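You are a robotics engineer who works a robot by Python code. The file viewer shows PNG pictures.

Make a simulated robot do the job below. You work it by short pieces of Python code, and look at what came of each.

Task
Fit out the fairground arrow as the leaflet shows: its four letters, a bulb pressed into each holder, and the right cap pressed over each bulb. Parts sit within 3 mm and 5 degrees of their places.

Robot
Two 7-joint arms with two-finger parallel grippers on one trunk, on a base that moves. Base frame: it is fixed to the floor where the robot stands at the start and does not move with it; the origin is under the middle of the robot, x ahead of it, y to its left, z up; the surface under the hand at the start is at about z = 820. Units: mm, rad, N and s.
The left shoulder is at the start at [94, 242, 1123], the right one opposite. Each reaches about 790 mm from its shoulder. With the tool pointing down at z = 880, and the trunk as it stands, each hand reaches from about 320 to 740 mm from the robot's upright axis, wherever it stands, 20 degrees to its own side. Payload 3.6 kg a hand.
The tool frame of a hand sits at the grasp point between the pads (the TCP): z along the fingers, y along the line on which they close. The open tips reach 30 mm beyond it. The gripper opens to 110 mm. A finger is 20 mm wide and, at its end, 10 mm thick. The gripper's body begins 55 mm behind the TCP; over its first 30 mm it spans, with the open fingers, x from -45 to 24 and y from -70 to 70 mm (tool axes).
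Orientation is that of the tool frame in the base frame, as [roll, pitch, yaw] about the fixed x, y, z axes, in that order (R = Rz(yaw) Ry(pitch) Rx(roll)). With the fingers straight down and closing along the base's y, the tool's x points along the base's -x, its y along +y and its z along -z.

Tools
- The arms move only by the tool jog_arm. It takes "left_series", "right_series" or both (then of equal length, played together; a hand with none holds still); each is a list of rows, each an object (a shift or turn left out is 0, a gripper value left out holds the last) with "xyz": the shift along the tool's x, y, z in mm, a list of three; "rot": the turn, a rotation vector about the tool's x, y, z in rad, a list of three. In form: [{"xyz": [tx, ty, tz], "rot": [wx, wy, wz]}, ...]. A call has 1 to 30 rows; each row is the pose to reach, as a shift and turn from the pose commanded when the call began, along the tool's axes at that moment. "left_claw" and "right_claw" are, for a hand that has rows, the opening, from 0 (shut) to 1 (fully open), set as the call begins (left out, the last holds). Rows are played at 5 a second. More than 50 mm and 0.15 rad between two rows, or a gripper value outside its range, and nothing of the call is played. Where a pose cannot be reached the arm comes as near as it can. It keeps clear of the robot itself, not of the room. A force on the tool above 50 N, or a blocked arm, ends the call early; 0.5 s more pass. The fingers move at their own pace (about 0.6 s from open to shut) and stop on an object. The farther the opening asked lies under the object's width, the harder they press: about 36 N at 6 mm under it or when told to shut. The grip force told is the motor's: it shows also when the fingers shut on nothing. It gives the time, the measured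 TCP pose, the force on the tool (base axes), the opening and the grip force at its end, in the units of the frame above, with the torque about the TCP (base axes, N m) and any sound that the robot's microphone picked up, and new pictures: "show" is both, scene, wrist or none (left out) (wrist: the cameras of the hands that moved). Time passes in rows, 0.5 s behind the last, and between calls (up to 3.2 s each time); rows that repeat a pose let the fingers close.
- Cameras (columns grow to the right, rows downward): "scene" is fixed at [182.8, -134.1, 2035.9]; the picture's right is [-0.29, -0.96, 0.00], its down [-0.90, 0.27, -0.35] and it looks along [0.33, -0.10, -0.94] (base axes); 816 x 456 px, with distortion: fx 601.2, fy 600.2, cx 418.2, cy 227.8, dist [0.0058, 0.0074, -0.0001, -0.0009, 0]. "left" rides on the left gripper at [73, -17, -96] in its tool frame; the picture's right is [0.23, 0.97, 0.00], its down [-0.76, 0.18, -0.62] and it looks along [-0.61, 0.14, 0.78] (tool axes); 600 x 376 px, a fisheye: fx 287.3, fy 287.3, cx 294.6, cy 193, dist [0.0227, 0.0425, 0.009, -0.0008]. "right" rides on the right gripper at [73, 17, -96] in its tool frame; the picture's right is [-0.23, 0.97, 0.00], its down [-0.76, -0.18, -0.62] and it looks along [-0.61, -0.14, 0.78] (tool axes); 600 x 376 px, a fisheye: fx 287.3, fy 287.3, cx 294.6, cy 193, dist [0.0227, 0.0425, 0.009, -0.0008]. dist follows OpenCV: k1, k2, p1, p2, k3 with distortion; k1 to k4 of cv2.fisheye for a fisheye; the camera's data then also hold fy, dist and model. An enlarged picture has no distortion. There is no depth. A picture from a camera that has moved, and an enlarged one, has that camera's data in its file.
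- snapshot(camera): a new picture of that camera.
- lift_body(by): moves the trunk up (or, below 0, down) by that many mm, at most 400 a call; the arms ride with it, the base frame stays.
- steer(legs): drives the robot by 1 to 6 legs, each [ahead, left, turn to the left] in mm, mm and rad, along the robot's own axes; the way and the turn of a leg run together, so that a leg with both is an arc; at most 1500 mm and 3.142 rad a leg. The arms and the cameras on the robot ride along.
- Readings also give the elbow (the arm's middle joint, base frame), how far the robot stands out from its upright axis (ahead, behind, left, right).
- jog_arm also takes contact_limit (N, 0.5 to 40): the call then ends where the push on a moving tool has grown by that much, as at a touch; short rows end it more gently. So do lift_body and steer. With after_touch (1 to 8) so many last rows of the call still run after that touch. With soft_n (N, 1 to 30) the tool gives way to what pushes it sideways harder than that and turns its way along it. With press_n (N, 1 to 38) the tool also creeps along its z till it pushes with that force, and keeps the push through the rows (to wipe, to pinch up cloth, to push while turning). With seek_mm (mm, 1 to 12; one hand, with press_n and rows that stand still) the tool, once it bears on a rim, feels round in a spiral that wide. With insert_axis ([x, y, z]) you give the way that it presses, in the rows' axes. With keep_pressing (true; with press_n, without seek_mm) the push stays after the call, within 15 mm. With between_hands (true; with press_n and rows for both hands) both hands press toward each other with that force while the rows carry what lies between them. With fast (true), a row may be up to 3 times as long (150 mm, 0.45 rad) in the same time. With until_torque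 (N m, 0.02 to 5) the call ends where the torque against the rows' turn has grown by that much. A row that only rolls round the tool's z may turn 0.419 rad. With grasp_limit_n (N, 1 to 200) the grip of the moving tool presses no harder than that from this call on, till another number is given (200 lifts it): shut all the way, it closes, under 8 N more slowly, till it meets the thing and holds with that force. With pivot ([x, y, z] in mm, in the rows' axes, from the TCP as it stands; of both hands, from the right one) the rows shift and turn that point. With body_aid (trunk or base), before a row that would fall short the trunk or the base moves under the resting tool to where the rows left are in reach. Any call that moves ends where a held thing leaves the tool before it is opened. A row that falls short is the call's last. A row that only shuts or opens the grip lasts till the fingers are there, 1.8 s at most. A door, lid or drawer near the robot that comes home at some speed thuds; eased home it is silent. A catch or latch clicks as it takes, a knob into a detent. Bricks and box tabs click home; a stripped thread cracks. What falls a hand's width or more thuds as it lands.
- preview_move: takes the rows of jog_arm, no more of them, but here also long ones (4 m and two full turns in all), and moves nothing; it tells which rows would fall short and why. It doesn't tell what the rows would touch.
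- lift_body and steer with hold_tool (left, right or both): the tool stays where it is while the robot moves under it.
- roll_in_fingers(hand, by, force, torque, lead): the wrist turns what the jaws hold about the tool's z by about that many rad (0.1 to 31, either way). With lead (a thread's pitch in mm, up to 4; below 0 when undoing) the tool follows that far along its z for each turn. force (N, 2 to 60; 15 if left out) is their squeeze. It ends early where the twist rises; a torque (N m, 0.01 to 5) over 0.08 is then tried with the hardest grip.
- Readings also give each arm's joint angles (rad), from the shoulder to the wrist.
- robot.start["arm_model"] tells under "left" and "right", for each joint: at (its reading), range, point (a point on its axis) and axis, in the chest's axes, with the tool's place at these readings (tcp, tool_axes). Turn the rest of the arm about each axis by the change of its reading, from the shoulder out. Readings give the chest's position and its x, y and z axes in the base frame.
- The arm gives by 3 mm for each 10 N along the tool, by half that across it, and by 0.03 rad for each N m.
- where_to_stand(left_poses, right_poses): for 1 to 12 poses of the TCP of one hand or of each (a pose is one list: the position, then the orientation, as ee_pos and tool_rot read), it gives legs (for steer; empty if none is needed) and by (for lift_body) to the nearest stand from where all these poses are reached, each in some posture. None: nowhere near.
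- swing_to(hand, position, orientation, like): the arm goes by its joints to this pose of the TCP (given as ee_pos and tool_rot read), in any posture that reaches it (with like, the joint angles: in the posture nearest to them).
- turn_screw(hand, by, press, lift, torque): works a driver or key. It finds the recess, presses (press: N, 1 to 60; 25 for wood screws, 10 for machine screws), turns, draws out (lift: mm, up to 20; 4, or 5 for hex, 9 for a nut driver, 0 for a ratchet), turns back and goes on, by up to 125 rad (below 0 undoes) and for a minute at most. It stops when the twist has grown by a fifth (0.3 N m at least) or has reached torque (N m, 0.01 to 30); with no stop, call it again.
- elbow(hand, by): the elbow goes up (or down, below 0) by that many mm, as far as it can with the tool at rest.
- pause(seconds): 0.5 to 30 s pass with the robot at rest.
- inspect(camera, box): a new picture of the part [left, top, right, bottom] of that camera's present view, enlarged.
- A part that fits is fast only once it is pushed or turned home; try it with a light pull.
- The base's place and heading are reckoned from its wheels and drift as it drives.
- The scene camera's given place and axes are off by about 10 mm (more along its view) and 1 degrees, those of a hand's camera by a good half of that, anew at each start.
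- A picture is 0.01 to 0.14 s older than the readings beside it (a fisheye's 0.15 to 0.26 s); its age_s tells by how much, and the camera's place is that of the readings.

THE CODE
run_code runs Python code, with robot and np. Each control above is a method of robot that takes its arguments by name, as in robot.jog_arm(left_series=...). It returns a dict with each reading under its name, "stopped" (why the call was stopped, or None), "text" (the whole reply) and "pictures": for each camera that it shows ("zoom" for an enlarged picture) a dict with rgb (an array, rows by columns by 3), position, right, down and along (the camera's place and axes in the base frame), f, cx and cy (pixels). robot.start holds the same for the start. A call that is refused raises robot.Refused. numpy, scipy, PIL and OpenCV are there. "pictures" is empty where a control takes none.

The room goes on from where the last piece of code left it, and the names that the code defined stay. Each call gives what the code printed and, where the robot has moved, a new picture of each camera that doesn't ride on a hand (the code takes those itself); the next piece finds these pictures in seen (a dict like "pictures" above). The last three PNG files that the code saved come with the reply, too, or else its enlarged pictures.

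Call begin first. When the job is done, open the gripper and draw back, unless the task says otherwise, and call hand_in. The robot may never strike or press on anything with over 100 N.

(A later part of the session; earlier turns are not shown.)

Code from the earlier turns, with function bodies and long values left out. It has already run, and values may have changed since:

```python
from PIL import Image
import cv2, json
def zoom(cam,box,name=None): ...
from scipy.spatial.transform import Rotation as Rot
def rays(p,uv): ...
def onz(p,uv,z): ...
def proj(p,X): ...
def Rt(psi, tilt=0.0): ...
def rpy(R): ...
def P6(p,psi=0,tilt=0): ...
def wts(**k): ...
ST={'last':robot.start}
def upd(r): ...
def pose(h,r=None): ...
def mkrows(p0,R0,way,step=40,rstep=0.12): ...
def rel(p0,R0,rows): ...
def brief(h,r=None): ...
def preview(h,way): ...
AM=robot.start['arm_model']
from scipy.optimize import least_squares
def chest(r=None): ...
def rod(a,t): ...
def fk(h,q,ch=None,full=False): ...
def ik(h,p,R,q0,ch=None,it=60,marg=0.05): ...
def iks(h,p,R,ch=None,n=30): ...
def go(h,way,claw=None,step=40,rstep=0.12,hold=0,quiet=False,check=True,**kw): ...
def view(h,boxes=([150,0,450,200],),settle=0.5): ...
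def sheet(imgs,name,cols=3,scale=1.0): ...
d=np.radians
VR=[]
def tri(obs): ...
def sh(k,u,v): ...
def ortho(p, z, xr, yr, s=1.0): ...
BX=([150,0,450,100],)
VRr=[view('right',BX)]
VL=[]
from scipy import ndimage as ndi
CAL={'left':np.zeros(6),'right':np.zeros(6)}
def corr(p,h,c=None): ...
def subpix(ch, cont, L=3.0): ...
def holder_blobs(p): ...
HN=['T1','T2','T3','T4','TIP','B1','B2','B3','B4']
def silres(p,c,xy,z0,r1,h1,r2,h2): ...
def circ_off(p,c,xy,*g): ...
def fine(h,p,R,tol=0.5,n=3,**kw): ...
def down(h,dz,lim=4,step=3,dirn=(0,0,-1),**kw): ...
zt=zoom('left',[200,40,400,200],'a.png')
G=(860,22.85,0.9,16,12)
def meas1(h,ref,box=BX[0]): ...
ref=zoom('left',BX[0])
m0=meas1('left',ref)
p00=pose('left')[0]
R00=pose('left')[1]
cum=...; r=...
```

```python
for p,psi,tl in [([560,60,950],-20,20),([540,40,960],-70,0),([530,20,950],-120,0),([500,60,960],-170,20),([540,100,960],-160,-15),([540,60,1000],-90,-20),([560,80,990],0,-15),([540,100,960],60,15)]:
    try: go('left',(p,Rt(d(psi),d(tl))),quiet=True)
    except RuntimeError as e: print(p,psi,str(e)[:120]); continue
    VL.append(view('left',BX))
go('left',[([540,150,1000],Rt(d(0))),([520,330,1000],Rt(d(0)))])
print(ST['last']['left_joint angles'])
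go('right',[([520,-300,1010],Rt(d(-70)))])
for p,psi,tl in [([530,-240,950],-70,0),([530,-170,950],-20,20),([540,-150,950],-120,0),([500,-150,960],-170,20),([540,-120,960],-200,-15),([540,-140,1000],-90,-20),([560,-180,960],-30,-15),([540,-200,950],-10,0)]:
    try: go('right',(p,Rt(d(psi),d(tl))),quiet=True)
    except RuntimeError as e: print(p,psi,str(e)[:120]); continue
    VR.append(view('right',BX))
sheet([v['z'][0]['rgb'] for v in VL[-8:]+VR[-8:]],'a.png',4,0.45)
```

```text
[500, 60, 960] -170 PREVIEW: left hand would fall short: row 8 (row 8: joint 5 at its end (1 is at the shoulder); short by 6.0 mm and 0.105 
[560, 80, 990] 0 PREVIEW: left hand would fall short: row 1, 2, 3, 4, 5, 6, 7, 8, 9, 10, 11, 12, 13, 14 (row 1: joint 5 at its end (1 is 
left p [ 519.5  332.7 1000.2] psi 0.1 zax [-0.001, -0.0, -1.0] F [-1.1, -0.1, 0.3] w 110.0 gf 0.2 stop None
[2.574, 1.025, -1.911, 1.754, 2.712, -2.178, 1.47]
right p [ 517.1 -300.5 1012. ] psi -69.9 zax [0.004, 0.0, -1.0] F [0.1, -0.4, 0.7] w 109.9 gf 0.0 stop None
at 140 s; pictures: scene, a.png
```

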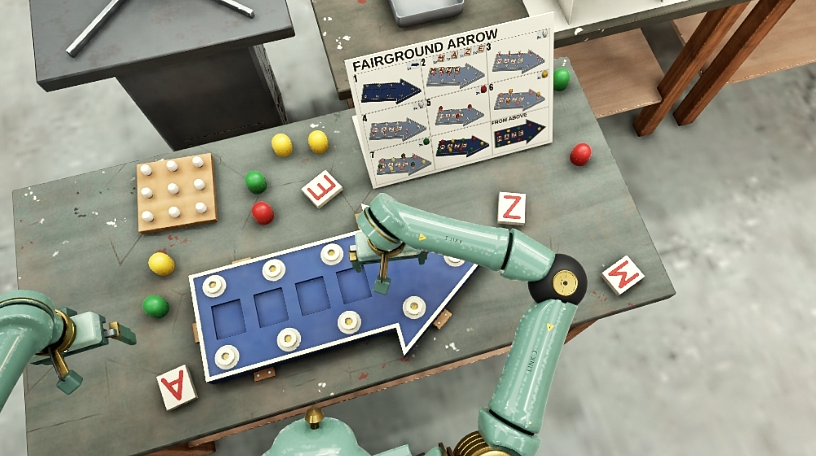

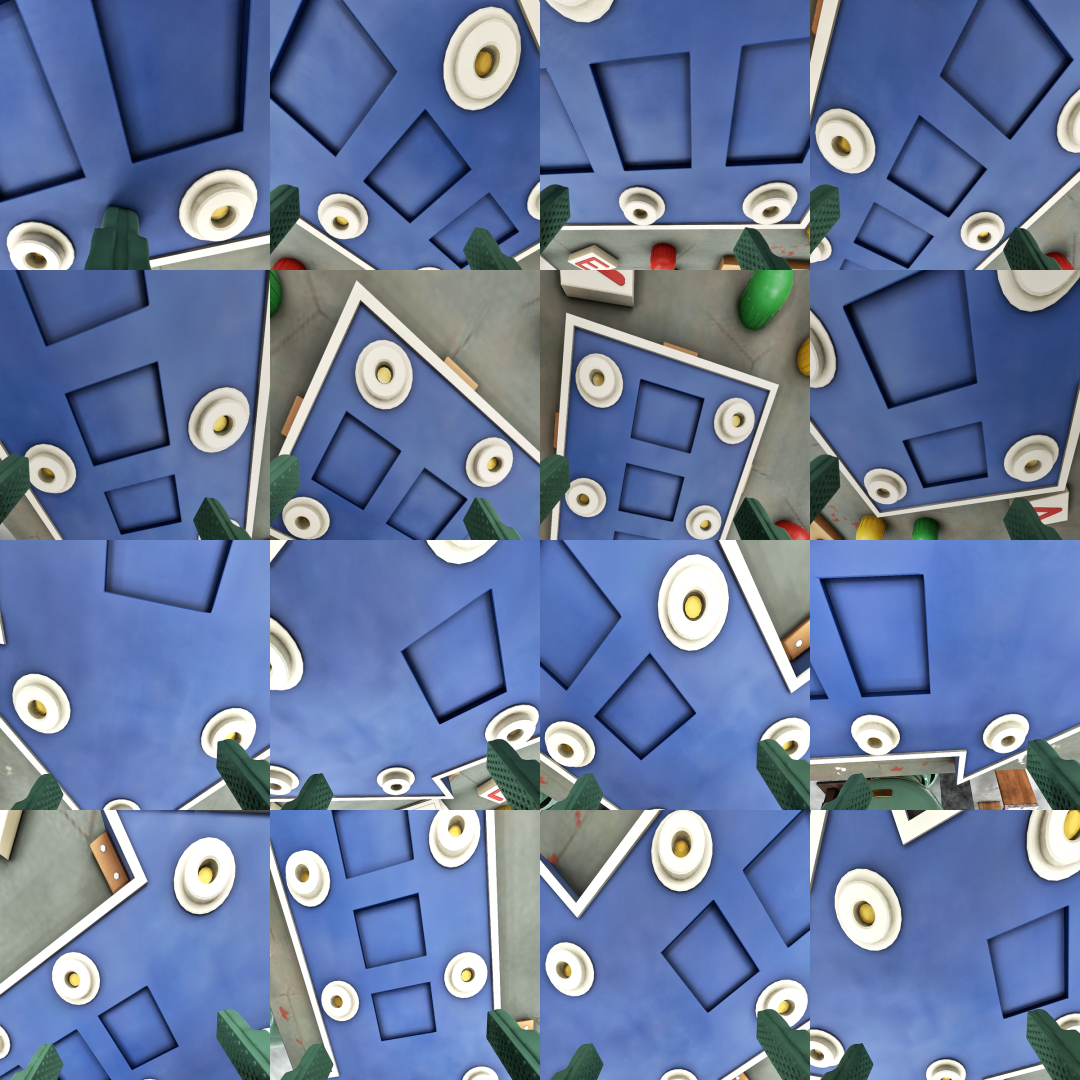

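```python
from scipy.sparse import lil_matrix
def bw_pts(p,stride=3):
    im=p['rgb'].astype(np.float32); r,g,b=im[...,0],im[...,1],im[...,2]
    blue=ndi.binary_opening((b-r>22)&(b-g>12))
    white=(r>110)&(np.abs(r-g)<30)&(b>0.65*r)&(b<r+12)
    nw=ndi.binary_dilation(white,iterations=3)
    out=[]
    for cs in cv2.findContours(blue.astype(np.uint8),cv2.RETR_LIST,cv2.CHAIN_APPROX_NONE)[0]:
        cs=cs[:,0,:]
        if len(cs)<40: continue
        q=subpix(r,cs); ok=nw[cs[:,1],cs[:,0]]&(cs[:,0]>3)&(cs[:,1]>3)&(cs[:,0]<im.shape[1]-4)&(cs[:,1]<im.shape[0]-4)
        out.append(q[ok][::stride])
    return np.concatenate(out) if out else np.zeros((0,2))
def camdirs(p,uv):
    n=(uv-[p['cx'],p['cy']])/p['f']; return np.c_[n,np.ones(len(n))]
def camT(p):
    Rc=np.stack([p['right'],p['down'],p['along']],1); U,_,Vt=np.linalg.svd(Rc); return p['position'],U@Vt
def sil(o,dd,xy,g):
    z0,r1,h1,r2,h2=g; res=[]
    for zz,rr in [(z0,r1),(z0+h1,r1),(z0+h2,r2)]:
        X=o[:2]+dd[:,:2]*((zz-o[2])/dd[:,2])[:,None]
        res.append(np.linalg.norm(X-xy,axis=1)-rr)
    return np.min(res,0)
VV=VR+VRr+VL
for v in VV: v['c']=camdirs(v['z'][0],bw_pts(v['z'][0])); v['T']=camT(v['z'][0])
HH=np.array([[611.6,146.1],[609.9,26.6],[608.3,-92.2],[613.5,-222.4],[532.1,-331.8],[467.2,147.4],[465.2,28.5],[463.4,-90.4],[453.9,-220.4]])
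def vcam(v,cal,dv):
    o,Rc=v['T']; o=o+Rc@cal[:3]; Rc=Rc@Rot.from_rotvec(cal[3:]).as_matrix()
    tp=v['pose'][0]; Q=Rot.from_rotvec(dv[3:]).as_matrix()
    return tp+dv[:3]+Q@(o-tp),Q@Rc
nv=len(VV)
X=np.r_[[4.5,6,14,0,.016,-.004],[-1.3,-2.5,3,-.002,-.004,-.022],[22.85,.9,16,12],HH.ravel(),np.zeros(6*nv)]
def unpack(x): return {'left':x[:6],'right':x[6:12]},np.r_[860,x[12:16]],x[16:34].reshape(9,2),x[34:].reshape(-1,6)
for thr in [6,3,1.0,0.6]:
    cal,g,H,dv=unpack(X)
    for k,v in enumerate(VV):
        o,Rc=vcam(v,cal[v['h']],dv[k]); dd=v['c']@Rc.T
        e=np.array([sil(o,dd,H[j],g) for j in range(9)]); j=np.abs(e).argmin(0); ok=(np.abs(e).min(0)<thr)&(dd[:,2]<0)
        v['cs']=v['c'][ok]; v['j']=j[ok]
    def f(x):
        cal,g,H,dv=unpack(x); out=[]
        for k,v in enumerate(VV):
            o,Rc=vcam(v,cal[v['h']],dv[k]); e=sil(o,v['cs']@Rc.T,H[v['j']],g)/0.4
            out.append(np.sign(e)*np.sqrt(2*(np.sqrt(1+e*e)-1)))
        out.append((dv/np.r_[.8,.8,.8,.0015,.0015,.0015]).ravel())
        return np.concatenate(out)
    m=sum(len(v['cs']) for v in VV); Sp=lil_matrix((m+6*nv,len(X)),dtype=int); i=0
    for k,v in enumerate(VV):
        n=len(v['cs']); Sp[i:i+n,:34]=1; Sp[i:i+n,34+6*k:40+6*k]=1; i+=n
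    for k in range(6*nv): Sp[m+k,34+k]=1
    from scipy.optimize._numdiff import approx_derivative
    s=least_squares(f,X,jac=lambda x:approx_derivative(f,x,method='2-point',abs_step=1e-6,sparsity=Sp).toarray(),x_scale='jac',max_nfev=12)
    X=s.x; cal,g,H,dv=unpack(X)
    print(thr,m,'rms',0.4*np.sqrt(np.mean(s.fun[:m]**2)),'dv',dv[:,:3].std(0),dv[:,3:].std(0)*1e3)
    print(cal['left'][:3],np.degrees(cal['left'][3:]),cal['right'][:3],np.degrees(cal['right'][3:]),g)
print(H.T)
cov=np.linalg.inv(s.jac.T@s.jac); sd=np.sqrt(np.diag(cov)); print(sd[:3],np.degrees(sd[3:6]),sd[6:9],np.degrees(sd[9:12]),sd[12:20])
for hh in ['left','right']: print(hh,np.mean([dv[k] for k,v in enumerate(VV) if v['h']==hh],0))
```

```text
6 10773 rms 0.35345293814733303 dv [0.83 0.7  0.64] [0.7  0.59 0.96]
[ 5.09  1.29 14.75] [ 0.16  0.6  -0.31] [-1.89 -2.74  5.62] [ 0.2  -0.15 -1.12] [860.    22.77   0.44  16.14  11.41]
3 10915 rms 0.10682915606682958 dv [0.78 0.49 0.6 ] [0.68 0.66 0.97]
[ 5.31  1.73 13.93] [ 0.21  0.56 -0.29] [-1.95 -2.17  4.97] [ 0.21 -0.18 -1.11] [860.    22.85   0.43  16.25  11.38]
1.0 10894 rms 0.09468282353015625 dv [0.77 0.49 0.6 ] [0.67 0.64 0.97]
[ 5.33  1.73 13.91] [ 0.21  0.56 -0.29] [-1.95 -2.15  4.96] [ 0.21 -0.18 -1.12] [860.    22.85   0.43  16.25  11.37]
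0.6 10882 rms 0.092575885640021 dv [0.77 0.49 0.6 ] [0.67 0.65 0.97]
[ 5.33  1.73 13.91] [ 0.21  0.56 -0.29] [-1.96 -2.15  4.95] [ 0.21 -0.18 -1.11] [860.    22.86   0.42  16.27  11.33]
[[ 612.6   610.63  608.68  613.55  532.01  467.08  465.11  463.13  454.03]
 [ 145.98   26.36  -93.26 -223.01 -331.35  148.31   28.77  -90.84 -220.35]]
[0.23 0.23 0.29] [0.03 0.04 0.05] [0.22 0.26 0.26] [0.03 0.04 0.05] [0.02 0.05 0.07 0.09 0.24 0.25 0.18 0.18]
left [ 0.16  0.15 -0.04 -0.   -0.    0.  ]
right [-0.14 -0.13 -0.07 -0.   -0.    0.  ]
at 140 s; pictures: none, as the robot has not moved
```

```python
CAL={'left':cal['left'].copy(),'right':cal['right'].copy()}; G=tuple(g); HW=H.copy()
def setcam(p,o,Rc):
    q=dict(p); q['position']=o; q['right'],q['down'],q['along']=Rc.T; return q
for k,v in enumerate(VV): v['P']=setcam(v['z'][0],*vcam(v,cal[v['h']],dv[k]))
ua=(HW[2]-HW[0])+(HW[7]-HW[5]); ua/=np.linalg.norm(ua); YAW=np.arctan2(ua[0],-ua[1]); print('arrow yaw deg',np.degrees(YAW))
va=np.array([np.cos(YAW),np.sin(YAW)]); O=(HW[0]+HW[5])/2
def A2W(u,v): return O+u*ua+v*va
print(np.c_[(HW-O)@ua,(HW-O)@va].T)
def sample(p,P,ch=None):
    uv=proj(p,P.reshape(-1,3)); im=p['rgb'].astype(np.float32); im=im.mean(2) if ch is None else im[...,ch]
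    return ndi.map_coordinates(im,[uv[:,1],uv[:,0]],order=1,mode='constant',cval=np.nan).reshape(P.shape[:-1])
def orthoA(p,z,ur,vr,s):
    us=np.arange(ur[0],ur[1],1/s); vs=np.arange(vr[1],vr[0],-1/s); V,U=np.meshgrid(vs,us,indexing='ij')
    P=np.c_[O+U.reshape(-1,1)*ua+V.reshape(-1,1)*va,np.full(U.size,float(z))]
    uv=proj(p,P).astype(np.float32); uv[((P-p['position'])@p['along'])<=1]=-10
    return cv2.remap(p['rgb'],uv[:,0].reshape(U.shape),uv[:,1].reshape(U.shape),cv2.INTER_CUBIC)
ims=[orthoA(VL[k]['P'],860,(-50,350),(-100,100),3) for k in (3,7)]
for im in ims:
    for u in range(-50,350,50): cv2.line(im,((u+50)*3,0),((u+50)*3,12),(255,0,0)); cv2.putText(im,str(u),((u+50)*3+2,24),0,0.5,(255,0,0))
sheet(ims,'a.png',1)
```

```text
arrow yaw deg -0.9422934414078329
[[ -0.03 119.6  239.24 368.9  478.56   0.03 119.59 239.22 368.86]
 [ 72.77  72.77  72.79  79.79   0.04 -72.77 -72.77 -72.79 -79.75]]
at 140 s; pictures: a.png
```

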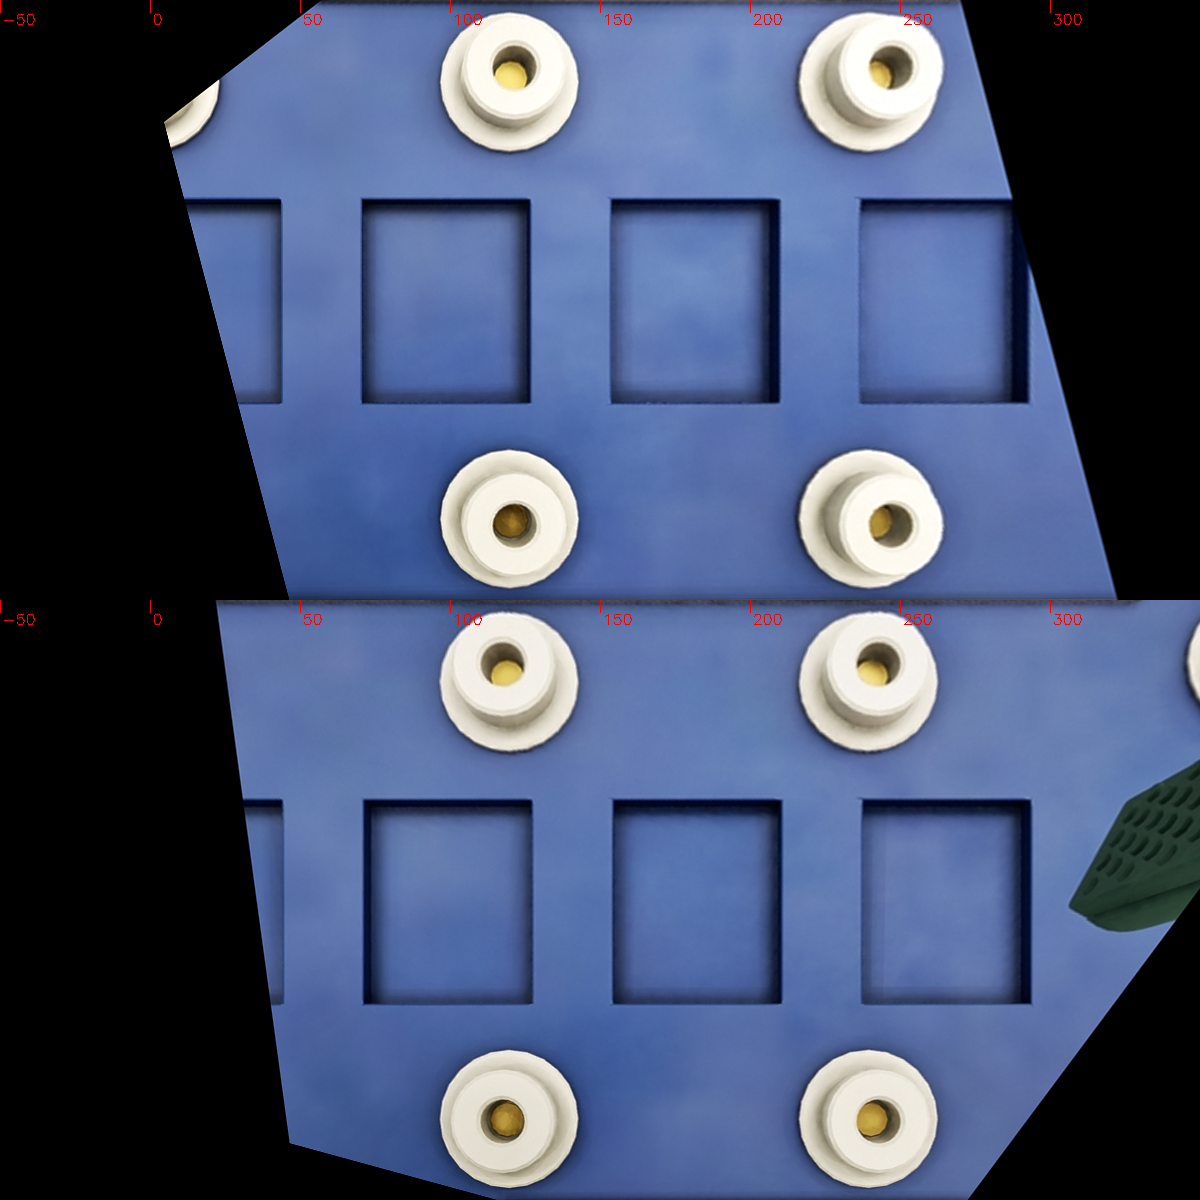

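```python
PK=[A2W(u,-0.1) for u in (15.8,98.95,182.05,265.15)]; print(PK)
def nominal(h):
    r=ST['last']; p,R=pose(h)
    sg=-1 if h=='left' else 1
    return p,R
def aim(h,X,size=120,name=None):
    # enlarged, corrected picture centred on a point (reading frame)
    f=robot.snapshot(camera=h)['pictures'][h]; uv=proj(corr(f,h),X)
    hw=size/2; u=float(np.clip(uv[0],hw,600-hw)); vv=float(uv[1]); 
    hh=min(hw,max(10,min(vv,376-vv))); vv=float(np.clip(vv,hh,376-hh))
    z=corr(zoom(h,[int(u-hw),int(vv-hh),int(u+hw),int(vv+hh)]),h); z['h']=h; z['tcp']=pose(h)
    if name: Image.fromarray(z['rgb']).save(name)
    return z
TA=[]
for p,psi in [([470,290,960],0),([470,260,930],-70)]:
    go('left',(p,Rt(d(psi)))); upd(robot.pause(seconds=.5))
    TA.append(aim('left',[440,262,835],170))
sheet([t['rgb'] for t in TA],'a.png',2)
go('right',[([530,-300,980],Rt(d(-30))),([600,-470,960],Rt(d(-30)))]); upd(robot.pause(seconds=.5))
TZ=[aim('right',[603,-490,835],150)]
go('right',[([470,-600,960],Rt(d(-70)))]); upd(robot.pause(seconds=.5))
TM=[aim('right',[400,-670,835],150)]
sheet([TZ[0]['rgb'],TM[0]['rgb']],'b.png',2)
```

```text
[array([539.48, 131.35]), array([538.11,  48.21]), array([536.75, -34.88]), array([ 535.38, -117.97])]
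left p [472.1 287.3 961.2] psi -0.1 zax [-0.001, -0.002, -1.0] F [0.1, 0.0, 0.2] w 110.0 gf 0.1 stop None
left p [467.7 260.9 930. ] psi -70.2 zax [0.001, -0.001, -1.0] F [0.3, 0.7, -0.4] w 110.0 gf 0.0 stop None
Traceback (most recent call last):
  File "code23", line 20, in <module>
    go('right',[([530,-300,980],Rt(d(-30))),([600,-470,960],Rt(d(-30)))]); upd(robot.pause(seconds=.5))
    ~~^^^^^^^^^^^^^^^^^^^^^^^^^^^^^^^^^^^^^^^^^^^^^^^^^^^^^^^^^^^^^^^^^^^
  File "code10", line 9, in go
    raise RuntimeError('PREVIEW: '+t)
RuntimeError: PREVIEW: right hand would fall short: row 8 (row 8: joint 3, 7 at its end (1 is at the shoulder); short by 22.0 mm and 0.0 rad; another posture of the arm reaches the last pose; with body_aid the robot looks for a place from which the rows are in reach)
at 145 s; pictures: scene, a.png
```

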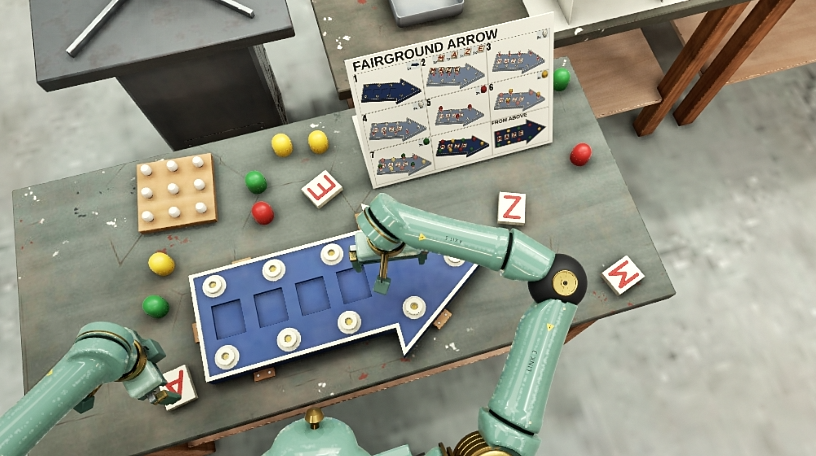

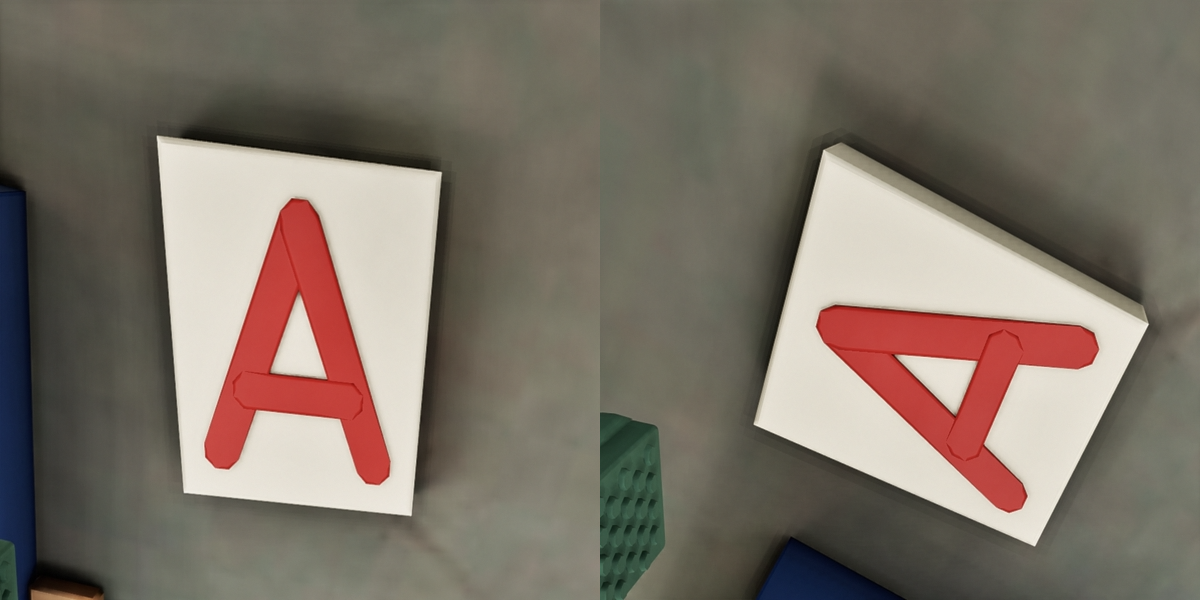

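```python
for a,b in [((157,136),(754,424)),((441,172),(823,151)),((412,515),(1148,324)),((184,492),(1035,545))]:
    print(tri([(TA[0],a),(TA[1],(b[0]-600,b[1]))]))
print(tri([(TA[0],(412,515)),(TA[1],(548,324))]), onz(TA[1],(241,142),820),onz(TA[1],(543,306),820))
for n,uv in [('M',(624,274))]: pass
zM=zoom('scene',[590,245,660,305],'a.png'); zE=zoom('scene',[290,160,360,220]); zZ=zoom('scene',[480,178,550,238])
sheet([zM['rgb'],zE['rgb'],zZ['rgb']],'a.png',2,0.8)
```

```text
(array([415.48, 225.32, 832.31]), [0.3, 0.3])
(array([407.79, 281.29, 833.37]), [0.4, 0.4])
(array([475.14, 290.86, 834.49]), [0.3, 0.3])
(array([483.41, 234.81, 832.45]), [0.2, 0.2])
(array([475.14, 290.86, 834.49]), [0.3, 0.3]) [408.37 281.71 820.  ] [475.43 290.85 820.  ]
at 145 s; pictures: a.png
```

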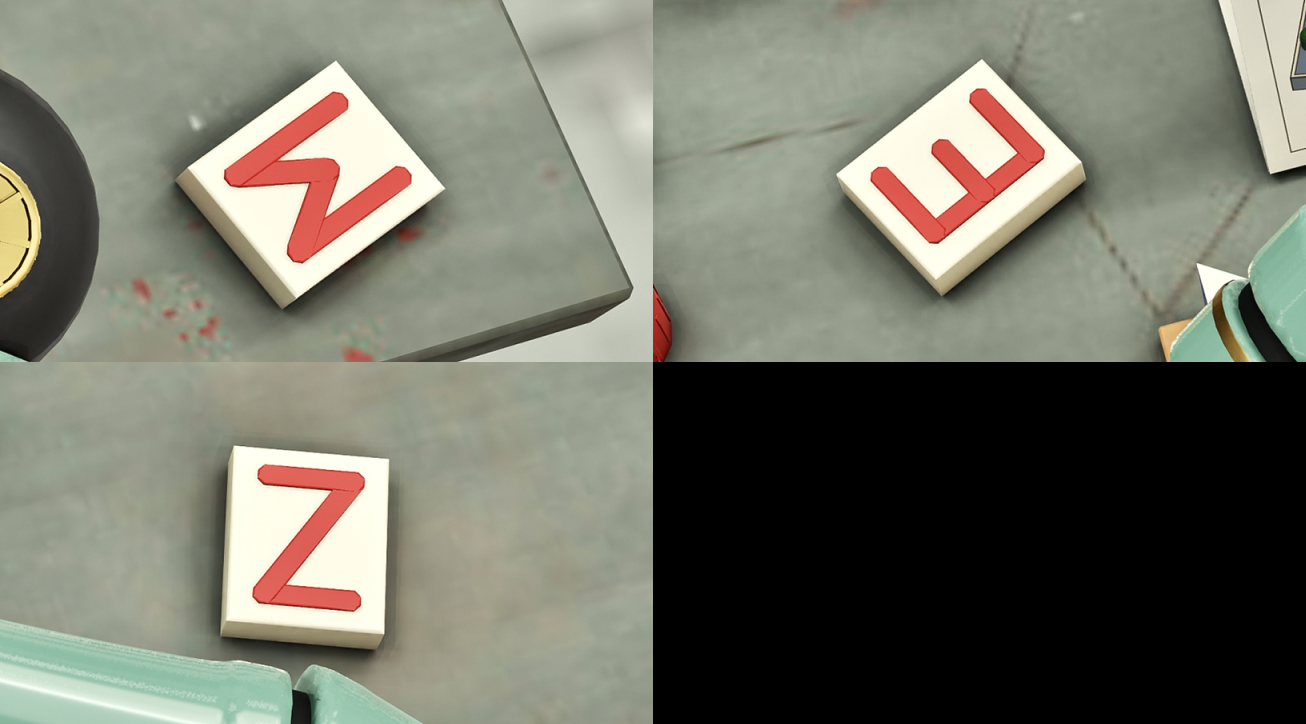

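```python
def vert(p,top,bot,zb=820):
    B=onz(p,bot,zb); dd=rays(p,top)[0]; o=p['position']; t=((B-o)[:2]@dd[:2])/(dd[:2]@dd[:2]); return B,(o+t*dd)[2]-zb
print(vert(zZ,(384/.8,(633-362)/.8),(376/.8,(649-362)/.8)), vert(zE,((937-653)/.8,281/.8),((942-653)/.8,296/.8)), vert(zM,(297/.8,298/.8),(285/.8,308/.8)))
def best(h,p,R,ch=None,n=25):
    rg=np.array(AM[h]['range']); o=[]
    for q in iks(h,p,R,ch,n):
        if q[0]<0: continue
        o.append((np.min(np.minimum(q-rg[:,0],rg[:,1]-q)),q))
    o.sort(key=lambda t:-t[0]); res=[]
    for sgn in (1,-1):
        c=[t for t in o if np.sign(t[1][5])==sgn]
        if c: res.append('m%.2f %s'%(c[0][0],c[0][1]))
    return res
for n,h,p,psi in [('M','right',[400,-670,860],-70),('Mpl','right',[539,131,892],-180),('Mpl','right',[539,131,960],-180),('Z','right',[603,-490,860],-20),('Z','right',[603,-490,860],-200),('Zpl','right',[537,-35,892],-180),('Zpl','right',[537,-35,892],0),('E','right',[768,-105,860],-65),('Epl','right',[535,-118,892],-180),('A','left',[445,258,860],8),('Apl','left',[538,48,892],-180)]:
    print(n,psi,best(h,p,Rt(d(psi))))
a=zoom('scene',[455,42,485,60]); b=zoom('scene',[492,125,528,148])
sheet([a['rgb'],b['rgb']],'a.png',1)
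```

```text
(array([ 556.28, -484.77,  820.  ]), np.float64(16.291905632179123)) (array([722.22, -71.09, 820.  ]), np.float64(13.837839461106341)) (array([ 352.45, -618.3 ,  820.  ]), np.float64(13.454580581385699))
M -70 ['m0.24 [ 0.41  1.94 -0.51  1.35 -1.54  1.51 -2.76]', 'm0.67 [ 1.8   0.38  1.4   1.35 -0.67 -2.19  0.27]']
Mpl -180 ['m0.14 [ 2.17 -0.26 -1.77  1.02 -1.77  1.8   0.68]', 'm0.12 [ 2.24 -0.28 -1.87  1.02  2.58 -1.71 -1.41]']
Mpl -180 ['m0.12 [ 2.16 -0.28 -1.48  0.92 -2.13  2.15  0.48]', 'm0.05 [ 1.93 -0.35 -1.06  0.92  2.34 -2.61 -0.86]']
Z -20 ['m0.36 [ 1.75 -0.04  1.22  1.19  1.    2.31  1.56]', 'm0.49 [ 2.26  1.02 -2.08  1.19  2.36 -1.76  1.  ]']
Z -200 ['m0.37 [ 1.72 -0.03  1.17  1.19  1.01  2.36 -1.6 ]', 'm0.60 [ 1.66  1.01 -1.06  1.18  2.15 -2.26 -1.87]']
Zpl -180 ['m0.70 [ 2.05  0.3  -1.57  1.62 -2.07  1.97  0.68]', 'm0.27 [ 1.71  0.23 -1.13  1.62  2.45 -2.6  -0.77]']
Zpl 0 ['m0.49 [ 1.81  0.27 -1.26  1.62  2.38 -2.36  2.21]']
E -65 []
Epl -180 ['m0.47 [ 2.45  0.45 -2.1   1.78 -1.55  1.48  0.69]', 'm0.33 [ 1.71  0.48 -1.13  1.78  2.48 -2.53 -0.89]']
A 8 ['m0.26 [ 2.51  1.03 -2.18  2.25 -1.85  1.59 -2.37]', 'm0.18 [ 1.31  0.96 -0.77  2.25  2.63 -2.68  2.42]']
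Apl -180 ['m0.17 [ 1.74  0.28 -1.17  1.65 -2.7   2.51  0.32]', 'm0.18 [ 1.67  0.25 -1.08  1.65  2.5  -2.68 -0.71]']
at 145 s; pictures: a.png
```

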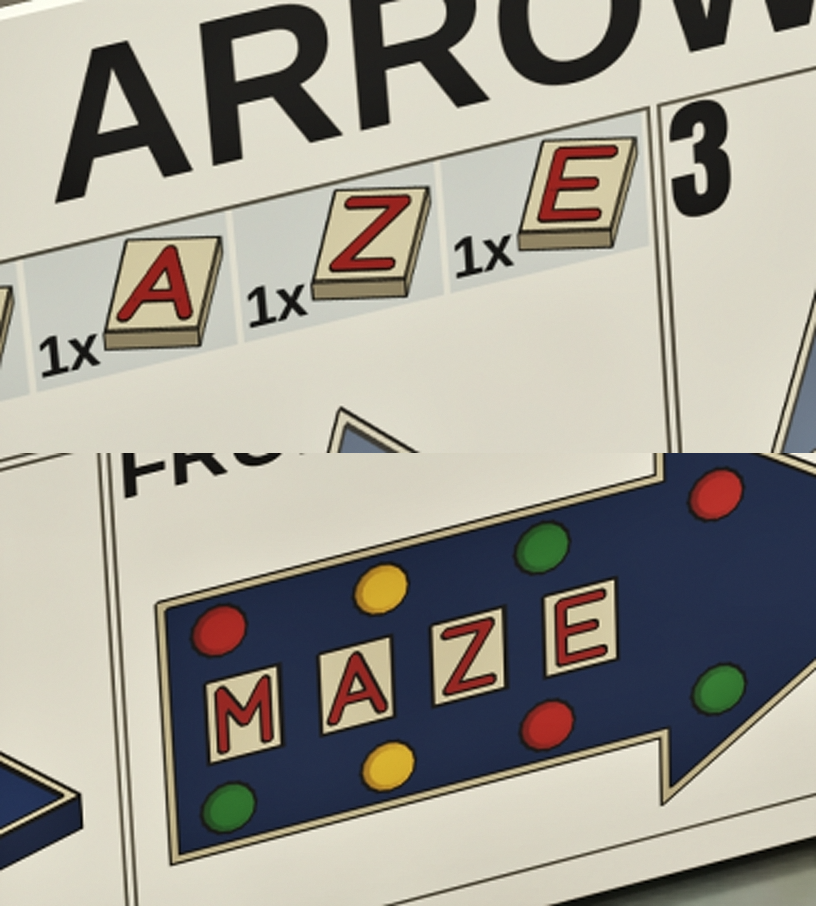

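```python
for p,psi in [([445,258,900],-90),([445,258,900],-150),([445,258,900],-30),([445,258,900],30),([445,258,900],8)]:
    try: go('left',(p,Rt(d(psi))),quiet=True)
    except RuntimeError as e: print(psi,str(e)[:150]); continue
    upd(robot.pause(seconds=.5)); TA.append(aim('left',[445,258,830],200))
def tile_pts(p,X):
    im=p['rgb'].astype(np.float32); r,g,b=im[...,0],im[...,1],im[...,2]
    uv=proj(p,X); R=int(p['f']*45/np.linalg.norm(p['position']-X))
    yy,xx=np.mgrid[:im.shape[0],:im.shape[1]]; near=(xx-uv[0])**2+(yy-uv[1])**2<R*R
    hi=np.percentile(r[near],85)
    m=ndi.binary_fill_holes(ndi.binary_opening((r>0.85*hi)&(g>0.85*hi),iterations=2))
    lab,n=ndi.label(m); k=lab[int(np.clip(uv[1],0,599)),int(np.clip(uv[0],0,599))]
    if k==0: k=np.bincount(lab[near&(lab>0)]).argmax()
    cs=max(cv2.findContours((lab==k).astype(np.uint8),cv2.RETR_EXTERNAL,cv2.CHAIN_APPROX_NONE)[0],key=len)[:,0,:]
    return subpix(r,cs)[::3]
ims=[]
for t in TA:
    t['c']=tile_pts(t,np.array([445,258,834.])); im=t['rgb'].copy()
    for u,v in t['c']: cv2.circle(im,(int(round(u)),int(round(v))),1,(0,0,255),-1)
    ims.append(im)
sheet(ims[2:],'a.png',3,0.8)
```

```text
at 158 s; pictures: scene, a.png
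```

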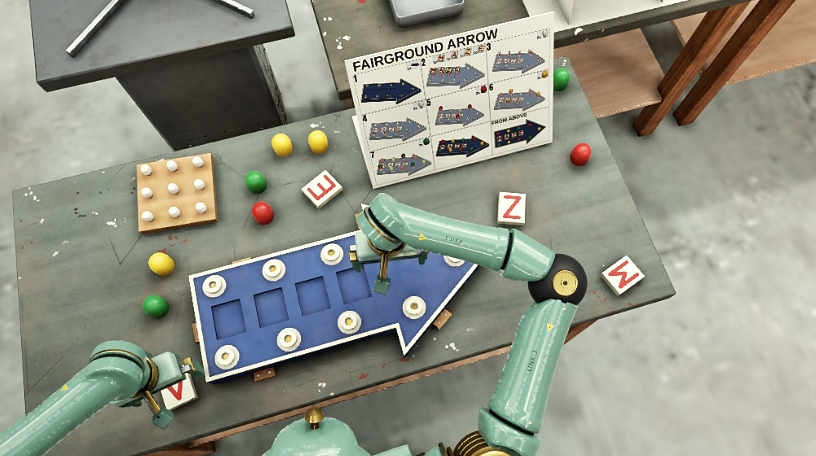

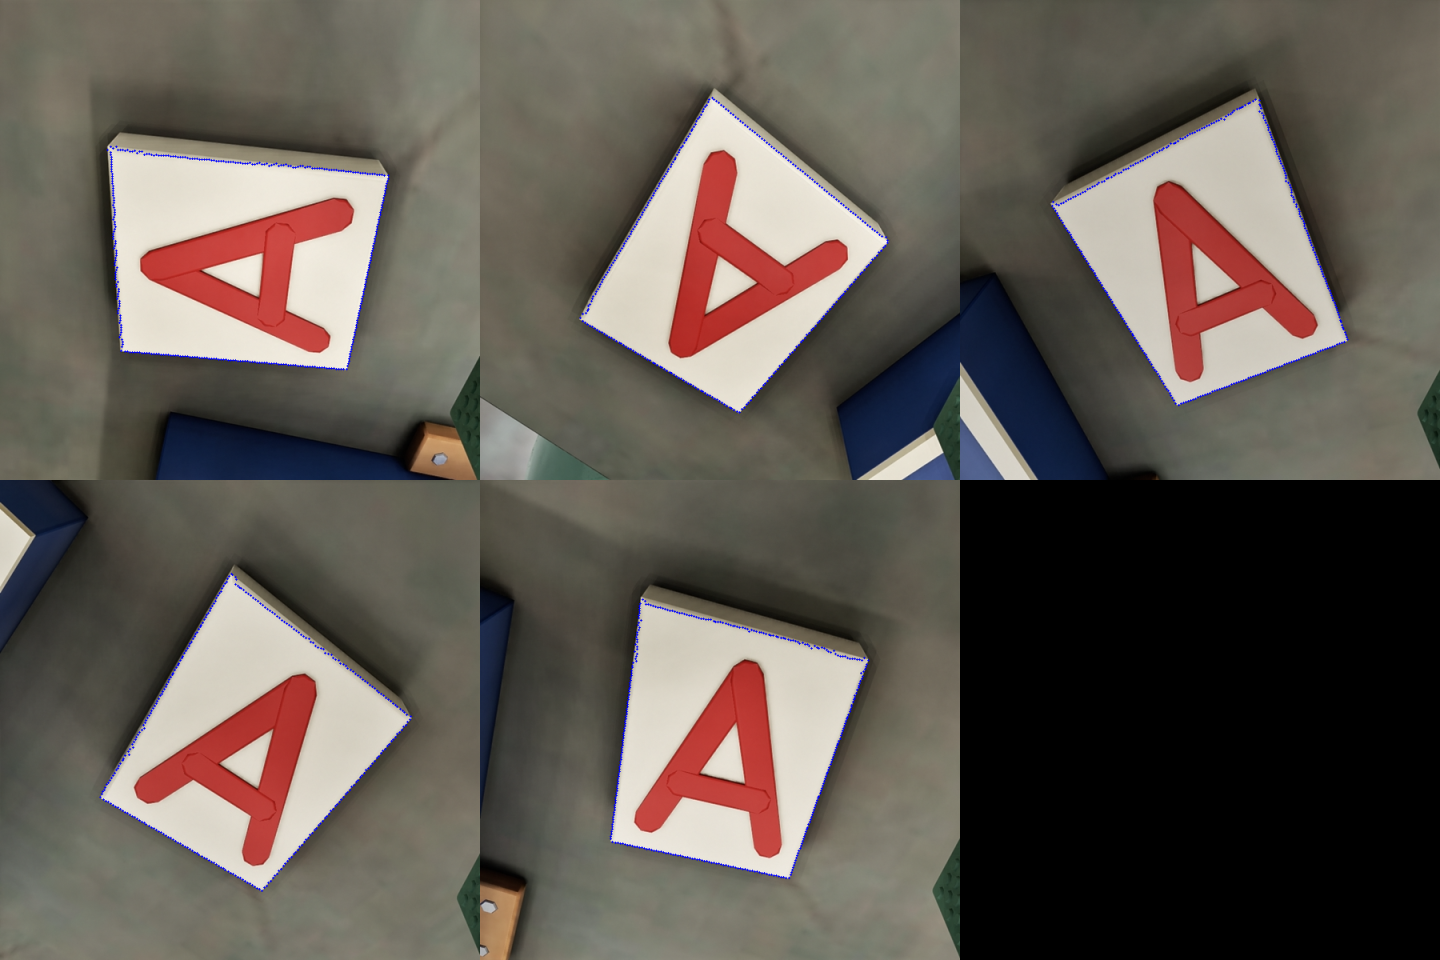

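```python
def rectres(p,c,x,y,yaw,z,l,w,dp=np.zeros(3)):
    q=dict(p); q['position']=p['position']+dp
    X=onz(q,c,z)[:,:2]-[x,y]; a=X@[np.cos(yaw),np.sin(yaw)]; b=X@[-np.sin(yaw),np.cos(yaw)]
    return np.maximum(np.abs(a)-l/2,np.abs(b)-w/2)
def f(x):
    dp=x[6:].reshape(-1,3)
    return np.concatenate([rectres(t,t['c'],*x[:6],dp[k])/0.6 for k,t in enumerate(TA)]+[dp.ravel()/0.8])
s=least_squares(f,np.r_[445,258,d(8),834,66,55,np.zeros(3*len(TA))]); print(s.x[:6],np.degrees(s.x[2]),s.x[6:].reshape(-1,3),np.std(s.fun)*.6)
t=TA[2]; 
for top,bot in [((108,148),(121,132)),((388,176),(380,160))]:
    q=dict(t); q['position']=t['position']+s.x[12:15]
    T=onz(q,np.array(top)/.8,s.x[3]); dd=rays(q,np.array(bot)/.8)[0]; o=q['position']; tt=((T-o)[:2]@dd[:2])/(dd[:2]@dd[:2]); print(T,o+tt*dd)
```

```text
[444.97 258.74   0.14 836.65  66.86  55.31] 7.972754355286506 [[ 0.24  0.13 -0.86]
 [-0.61 -0.47 -0.13]
 [ 1.25 -0.72  0.34]
 [-0.45  0.58 -1.7 ]
 [-0.13 -0.26  0.91]
 [-0.02  0.33  0.74]
 [-0.27  0.41  0.7 ]] 0.18682988342615903
[407.75 281.42 836.65] [407.58 281.54 819.84]
[474.34 290.88 836.65] [474.56 291.16 822.16]
at 158 s; pictures: none, as the robot has not moved
```

```python
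TL,TW,TZT=66.86,55.31,836.6
def by(h,dp,dpsi=0.0,claw=None,step=20,hold=1,quiet=True,**kw):
    p0,R0=pose(h)
    return go(h,(p0+np.array(dp,float),Rot.from_euler('z',dpsi).as_matrix()@R0),claw=claw,step=step,hold=hold,quiet=quiet,check=np.linalg.norm(dp)>15,**kw)
def grip(h,c,n=4,**kw):
    r=upd(robot.jog_arm(**{h+'_series':[{'xyz':[0,0,0]}]*n,h+'_claw':c},**kw)); brief(h); return r
def fit_tile(t,X,yaw,z):
    c=tile_pts(t,np.r_[X[:2],z])
    s=least_squares(lambda x:rectres(t,c,*x,TL,TW),[X[0],X[1],yaw,z],loss='soft_l1',f_scale=0.3)
    return s.x,np.sqrt(np.mean(s.fun**2))
def psi_of(R): return np.arctan2(-R[0,1],R[1,1])
def wrap(a): return (a+np.pi)%(2*np.pi)-np.pi
def pick_tile(h,X,yaw,zg=-8.0+30):
    # yaw: tile yaw modulo pi, near the hand's psi
    for i in range(3):
        upd(robot.pause(seconds=.5))
        t=aim(h,np.r_[X[:2],TZT],200); x,e=fit_tile(t,X,yaw,TZT); p,R=pose(h)
        dp=np.r_[x[:2]-p[:2],0]; dps=wrap(2*(x[2]-psi_of(R)))/2
        print('tile',x[:2],'yaw %.2f z %.1f rms %.2f'%(np.degrees(x[2]),x[3],e),'dp',dp,'dpsi %.2f'%np.degrees(dps))
        X=x[:2]; yaw=x[2]
        if np.linalg.norm(dp)<1.0 and abs(dps)<d(0.6): break
        if i<2: go(h,(p+dp,Rt(psi_of(R)+dps)),claw=0.68,hold=1,quiet=True)
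    Image.fromarray(t['rgb']).save('a.png')
    go(h,(np.r_[x[:2],x[3]+zg+12],Rt(psi_of(R)+dps)),claw=0.68,step=15,hold=1,quiet=True)
    r=down(h,12,lim=5,step=3)
    return x
grip('left',0.68)
xA=pick_tile('left',np.array([445,258.7]),d(8))
aim('left',np.r_[xA[:2],TZT],260,'b.png');
```

```text
left p [443.5 257.3 901.5] psi 8.4 zax [0.002, -0.001, -1.0] F [1.3, 1.0, -0.3] w 75.0 gf 0.0 stop None
tile [445.46 258.41] yaw 7.75 z 835.8 rms 0.26 dp [1.96 1.21 0.  ] dpsi -0.65
tile [445.65 257.73] yaw 7.80 z 834.7 rms 0.28 dp [ 1.65 -0.57  0.  ] dpsi 0.32
tile [445.52 258.81] yaw 7.69 z 837.3 rms 1.09 dp [-2.18  0.91  0.  ] dpsi -0.25
left p [444.1 258.8 858.8] psi 7.5 zax [-0.002, -0.003, -1.0] F [0.2, 0.1, 0.9] w 75.0 gf 0.1 stop None
at 163 s; pictures: scene, a.png, b.png
```

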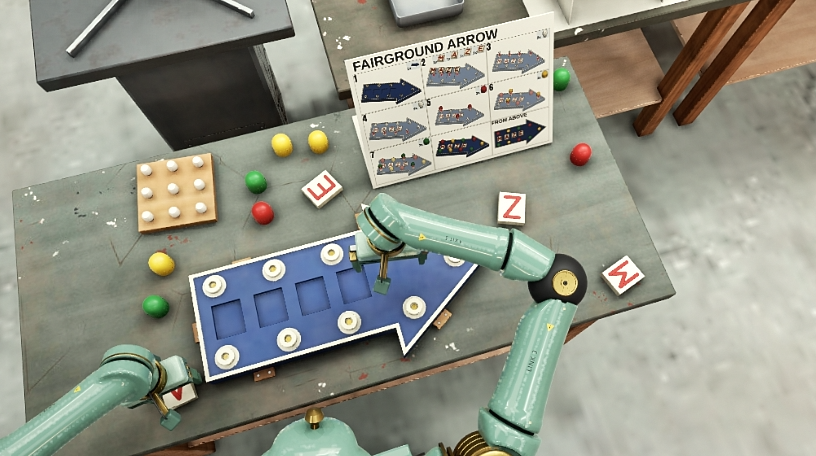

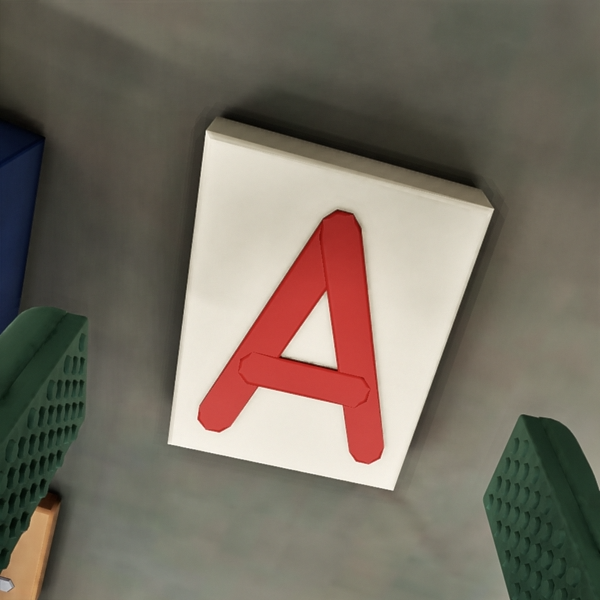

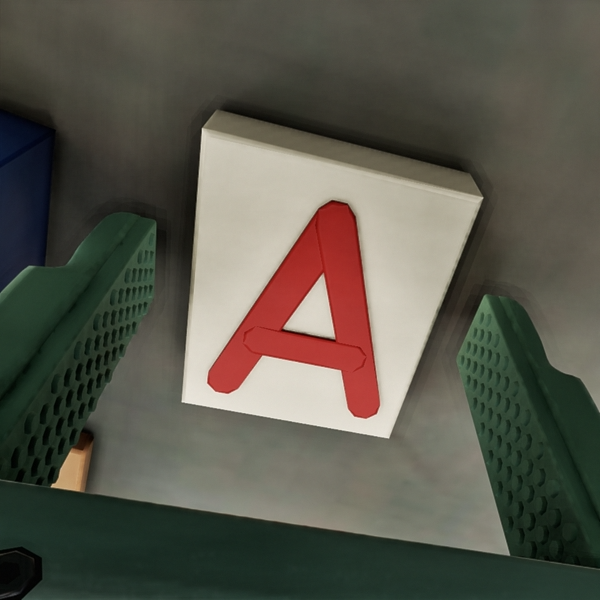

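```python
grip('left',0.0,5)
by('left',[0,0,15],step=5); by('left',[0,0,70],step=20); brief('left')
upd(robot.pause(seconds=.5))
p,R=pose('left'); t=aim('left',p+R@[0,0,22],240,'a.png')
```

```text
left p [444.5 258.6 859. ] psi 7.6 zax [-0.001, 0.001, -1.0] F [-0.8, 0.1, 1.9] w 54.6 gf 35.5 stop None
left p [443.9 260.3 944.6] psi 7.7 zax [0.001, 0.002, -1.0] F [0.9, 1.0, -0.9] w 54.6 gf 35.9 stop None
at 168 s; pictures: scene, a.png
```

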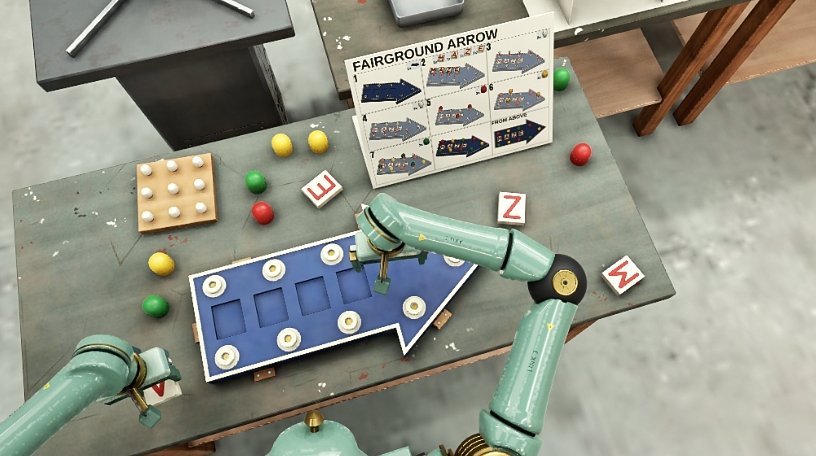

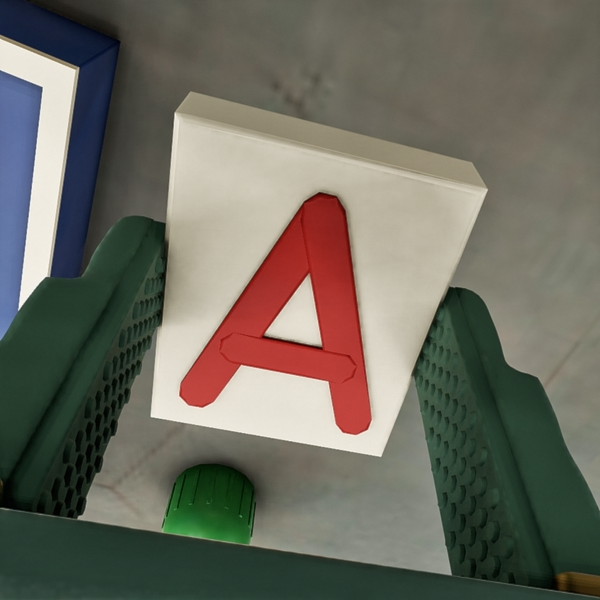

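```python
from scipy.spatial import ConvexHull
def pproj(p,X):
    X1=X-p['position']; zc=X1@p['along']
    return np.c_[X1@p['right']/zc*p['f']+p['cx'],X1@p['down']/zc*p['f']+p['cy']]
def hull_dist(uv,pts):
    eq=ConvexHull(uv).equations; return (pts@eq[:,:2].T+eq[:,2]).max(1)
def hull_samples(uv,sp=4):
    hl=ConvexHull(uv); V=uv[hl.vertices]; V2=np.roll(V,-1,0); L=np.linalg.norm(V2-V,axis=1); cum=np.r_[0,np.cumsum(L)]
    s=np.arange(0,cum[-1],sp); i=np.searchsorted(cum,s,side='right')-1; t=(s-cum[i])/L[i]
    T=(V2-V)[i]/L[i,None]; return V[i]+(V2-V)[i]*t[:,None],np.c_[T[:,1],-T[:,0]]
def edge_search(ch,P,N,L,ming=4):
    s=np.arange(-L,L+.01,.5); Q=P[:,None,:]+s[None,:,None]*N[:,None,:]
    v=ndi.map_coordinates(ch,[Q[...,1],Q[...,0]],order=1,mode='constant',cval=np.nan)
    ok=~np.isnan(v).any(1); v=np.nan_to_num(v)
    g=-np.gradient(ndi.gaussian_filter1d(v,1.0,axis=1),axis=1)*2; k=g.argmax(1); gm=g.max(1)
    ok&=(gm>ming)&(k>0)&(k<len(s)-1); k=np.clip(k,1,len(s)-2); i=np.arange(len(k))
    a,b,c=g[i,k-1],g[i,k],g[i,k+1]; off=s[k]+0.25*(a-c)/np.minimum(a-2*b+c,-1e-6)
    return P+off[:,None]*N,ok
def silfit(p,fn,x0,ch,prior=None,Ls=(14,6,3),valid=None,draw=None,ming=4):
    x=np.array(x0,float); x00=x.copy()
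    for L in Ls:
        P,N=hull_samples(pproj(p,fn(x))); E,ok=edge_search(ch,P,N,L,ming)
        if valid is not None: ok&=valid(E,N)
        E=E[ok]
        def f(x):
            e=hull_dist(pproj(p,fn(x)),E); e=np.sign(e)*np.sqrt(np.log1p((e/max(1,L/5))**2))
            return e if prior is None else np.r_[e,(x-x00)/prior]
        x=least_squares(f,x,x_scale='jac').x
    e=hull_dist(pproj(p,fn(x)),E)
    if draw:
        im=p['rgb'].copy()
        for u,v in E: cv2.circle(im,(int(round(u)),int(round(v))),1,(255,0,255),-1)
        uv=pproj(p,fn(x)); cv2.polylines(im,[np.round(uv[ConvexHull(uv).vertices]*16).astype(np.int32)],True,(0,255,255),1,cv2.LINE_AA,4)
        p['dbg']=im
        if isinstance(draw,str): Image.fromarray(im).save(draw)
    return x,np.median(np.abs(e)),len(E)
def boxpts(l,w,hh): return np.array([[a*l/2,b*w/2,c*hh] for a in(-1,1) for b in(-1,1) for c in(0,1)])
def tile_in_hand(h,t,draw='a.png',free=False):
    p,R=t['tcp']
    def fn(x):
        dims=(x[6:9] if free else (TL,TW,TH))
        return p+(x[:3]+boxpts(*dims)@Rot.from_rotvec(x[3:6]).as_matrix().T)@R.T
    x0=[0,0,22,0,0,0]+([TL,TW,TH] if free else []); pr=[3,1,2,.01,.03,.01]+([2,.5,2] if free else [])
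    return silfit(t,fn,x0,t['rgb'][...,0].astype(np.float32),prior=np.array(pr),draw=draw)
TH=16
x,e,n=tile_in_hand('left',t,free=True); print(x[:3],np.degrees(x[3:6]),x[6:],e,n)
x,e,n=tile_in_hand('left',t); print(x[:3],np.degrees(x[3:6]),e,n)
OFF=np.zeros(4)  # arrow-frame minus reading-frame: dx,dy,dz,dyaw (about the origin), kept for base moves
def to_W(p,R=None):
    Q=Rot.from_euler('z',OFF[3]).as_matrix(); return (Q@p+OFF[:3]) if R is None else (Q@p+OFF[:3],Q@R)
def from_W(p,R=None):
    Q=Rot.from_euler('z',OFF[3]).as_matrix(); return Q.T@(np.array(p,float)-OFF[:3]) if R is None else (Q.T@(np.array(p,float)-OFF[:3]),Q.T@R)
def locate(h,boxes=([150,0,450,100],[0,100,600,200]),sig=(3,3,1.5,.002,.002,.01),thr0=6,use=None,draw=None,zs=None):
    # true TCP pose in the arrow-fixed frame, from the holders' outlines
    p0,R0=pose(h); pw,Rw=to_W(p0,R0); obs=[]
    zs=zs or [corr(zoom(h,b),h) for b in boxes]
    for z in zs:
        o,Rc=camT(z); uv=bw_pts(z,2); obs.append([R0.T@(o-p0),camdirs(z,uv)@Rc.T@R0,uv,z])
    ot=obs[0][0]; Dt=np.concatenate([o[1] for o in obs]); x=np.zeros(6); js=list(range(9)) if use is None else use
    def cam(x):
        R=Rot.from_rotvec(x[3:]).as_matrix()@Rw; return pw+x[:3],R
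    for thr in [thr0,thr0/2,1.5,0.6]:
        p,R=cam(x); dd=Dt@R.T; o=p+R@ot
        e=np.abs([sil(o,dd,HW[j],G) for j in js]); j=np.array(js)[e.argmin(0)]; ok=(e.min(0)<thr)&(dd[:,2]<-0.3)
        def f(x):
            p,R=cam(x); e=sil(p+R@ot,Dt[ok]@R.T,HW[j[ok]],G)/0.4
            return np.r_[np.sign(e)*np.sqrt(np.log1p(e*e) if thr<2 else 2*(np.sqrt(1+e*e)-1)),x/np.array(sig)]
        s=least_squares(f,x,x_scale='jac'); x=s.x
    p,R=cam(x); rms=0.4*np.sqrt(np.mean(s.fun[:-6]**2)); sd=np.sqrt(np.diag(np.linalg.inv(s.jac.T@s.jac)))
    cnt={HN[k]:int((j[ok]==k).sum()) for k in set(j[ok])}
    print('  locate',h,'p',p,'corr',x[:3],np.degrees(x[3:]),'rms %.2f'%rms,'sd',sd[:3],cnt)
    ST['loc']=dict(p=p,R=R,zs=zs,x=x,rms=rms,sd=sd,n=int(ok.sum()),p0=p0,R0=R0)
    return p,R
TIH=x
```

```text
[-0.13 -2.18 23.04] [ 0.06 -0.12 -0.12] [67.32 55.25 15.05] 0.07274175714135822 283
[-0.06 -2.17 22.96] [ 0.15 -0.51 -0.1 ] 0.10798797089245227 287
at 168 s; pictures: a.png
```

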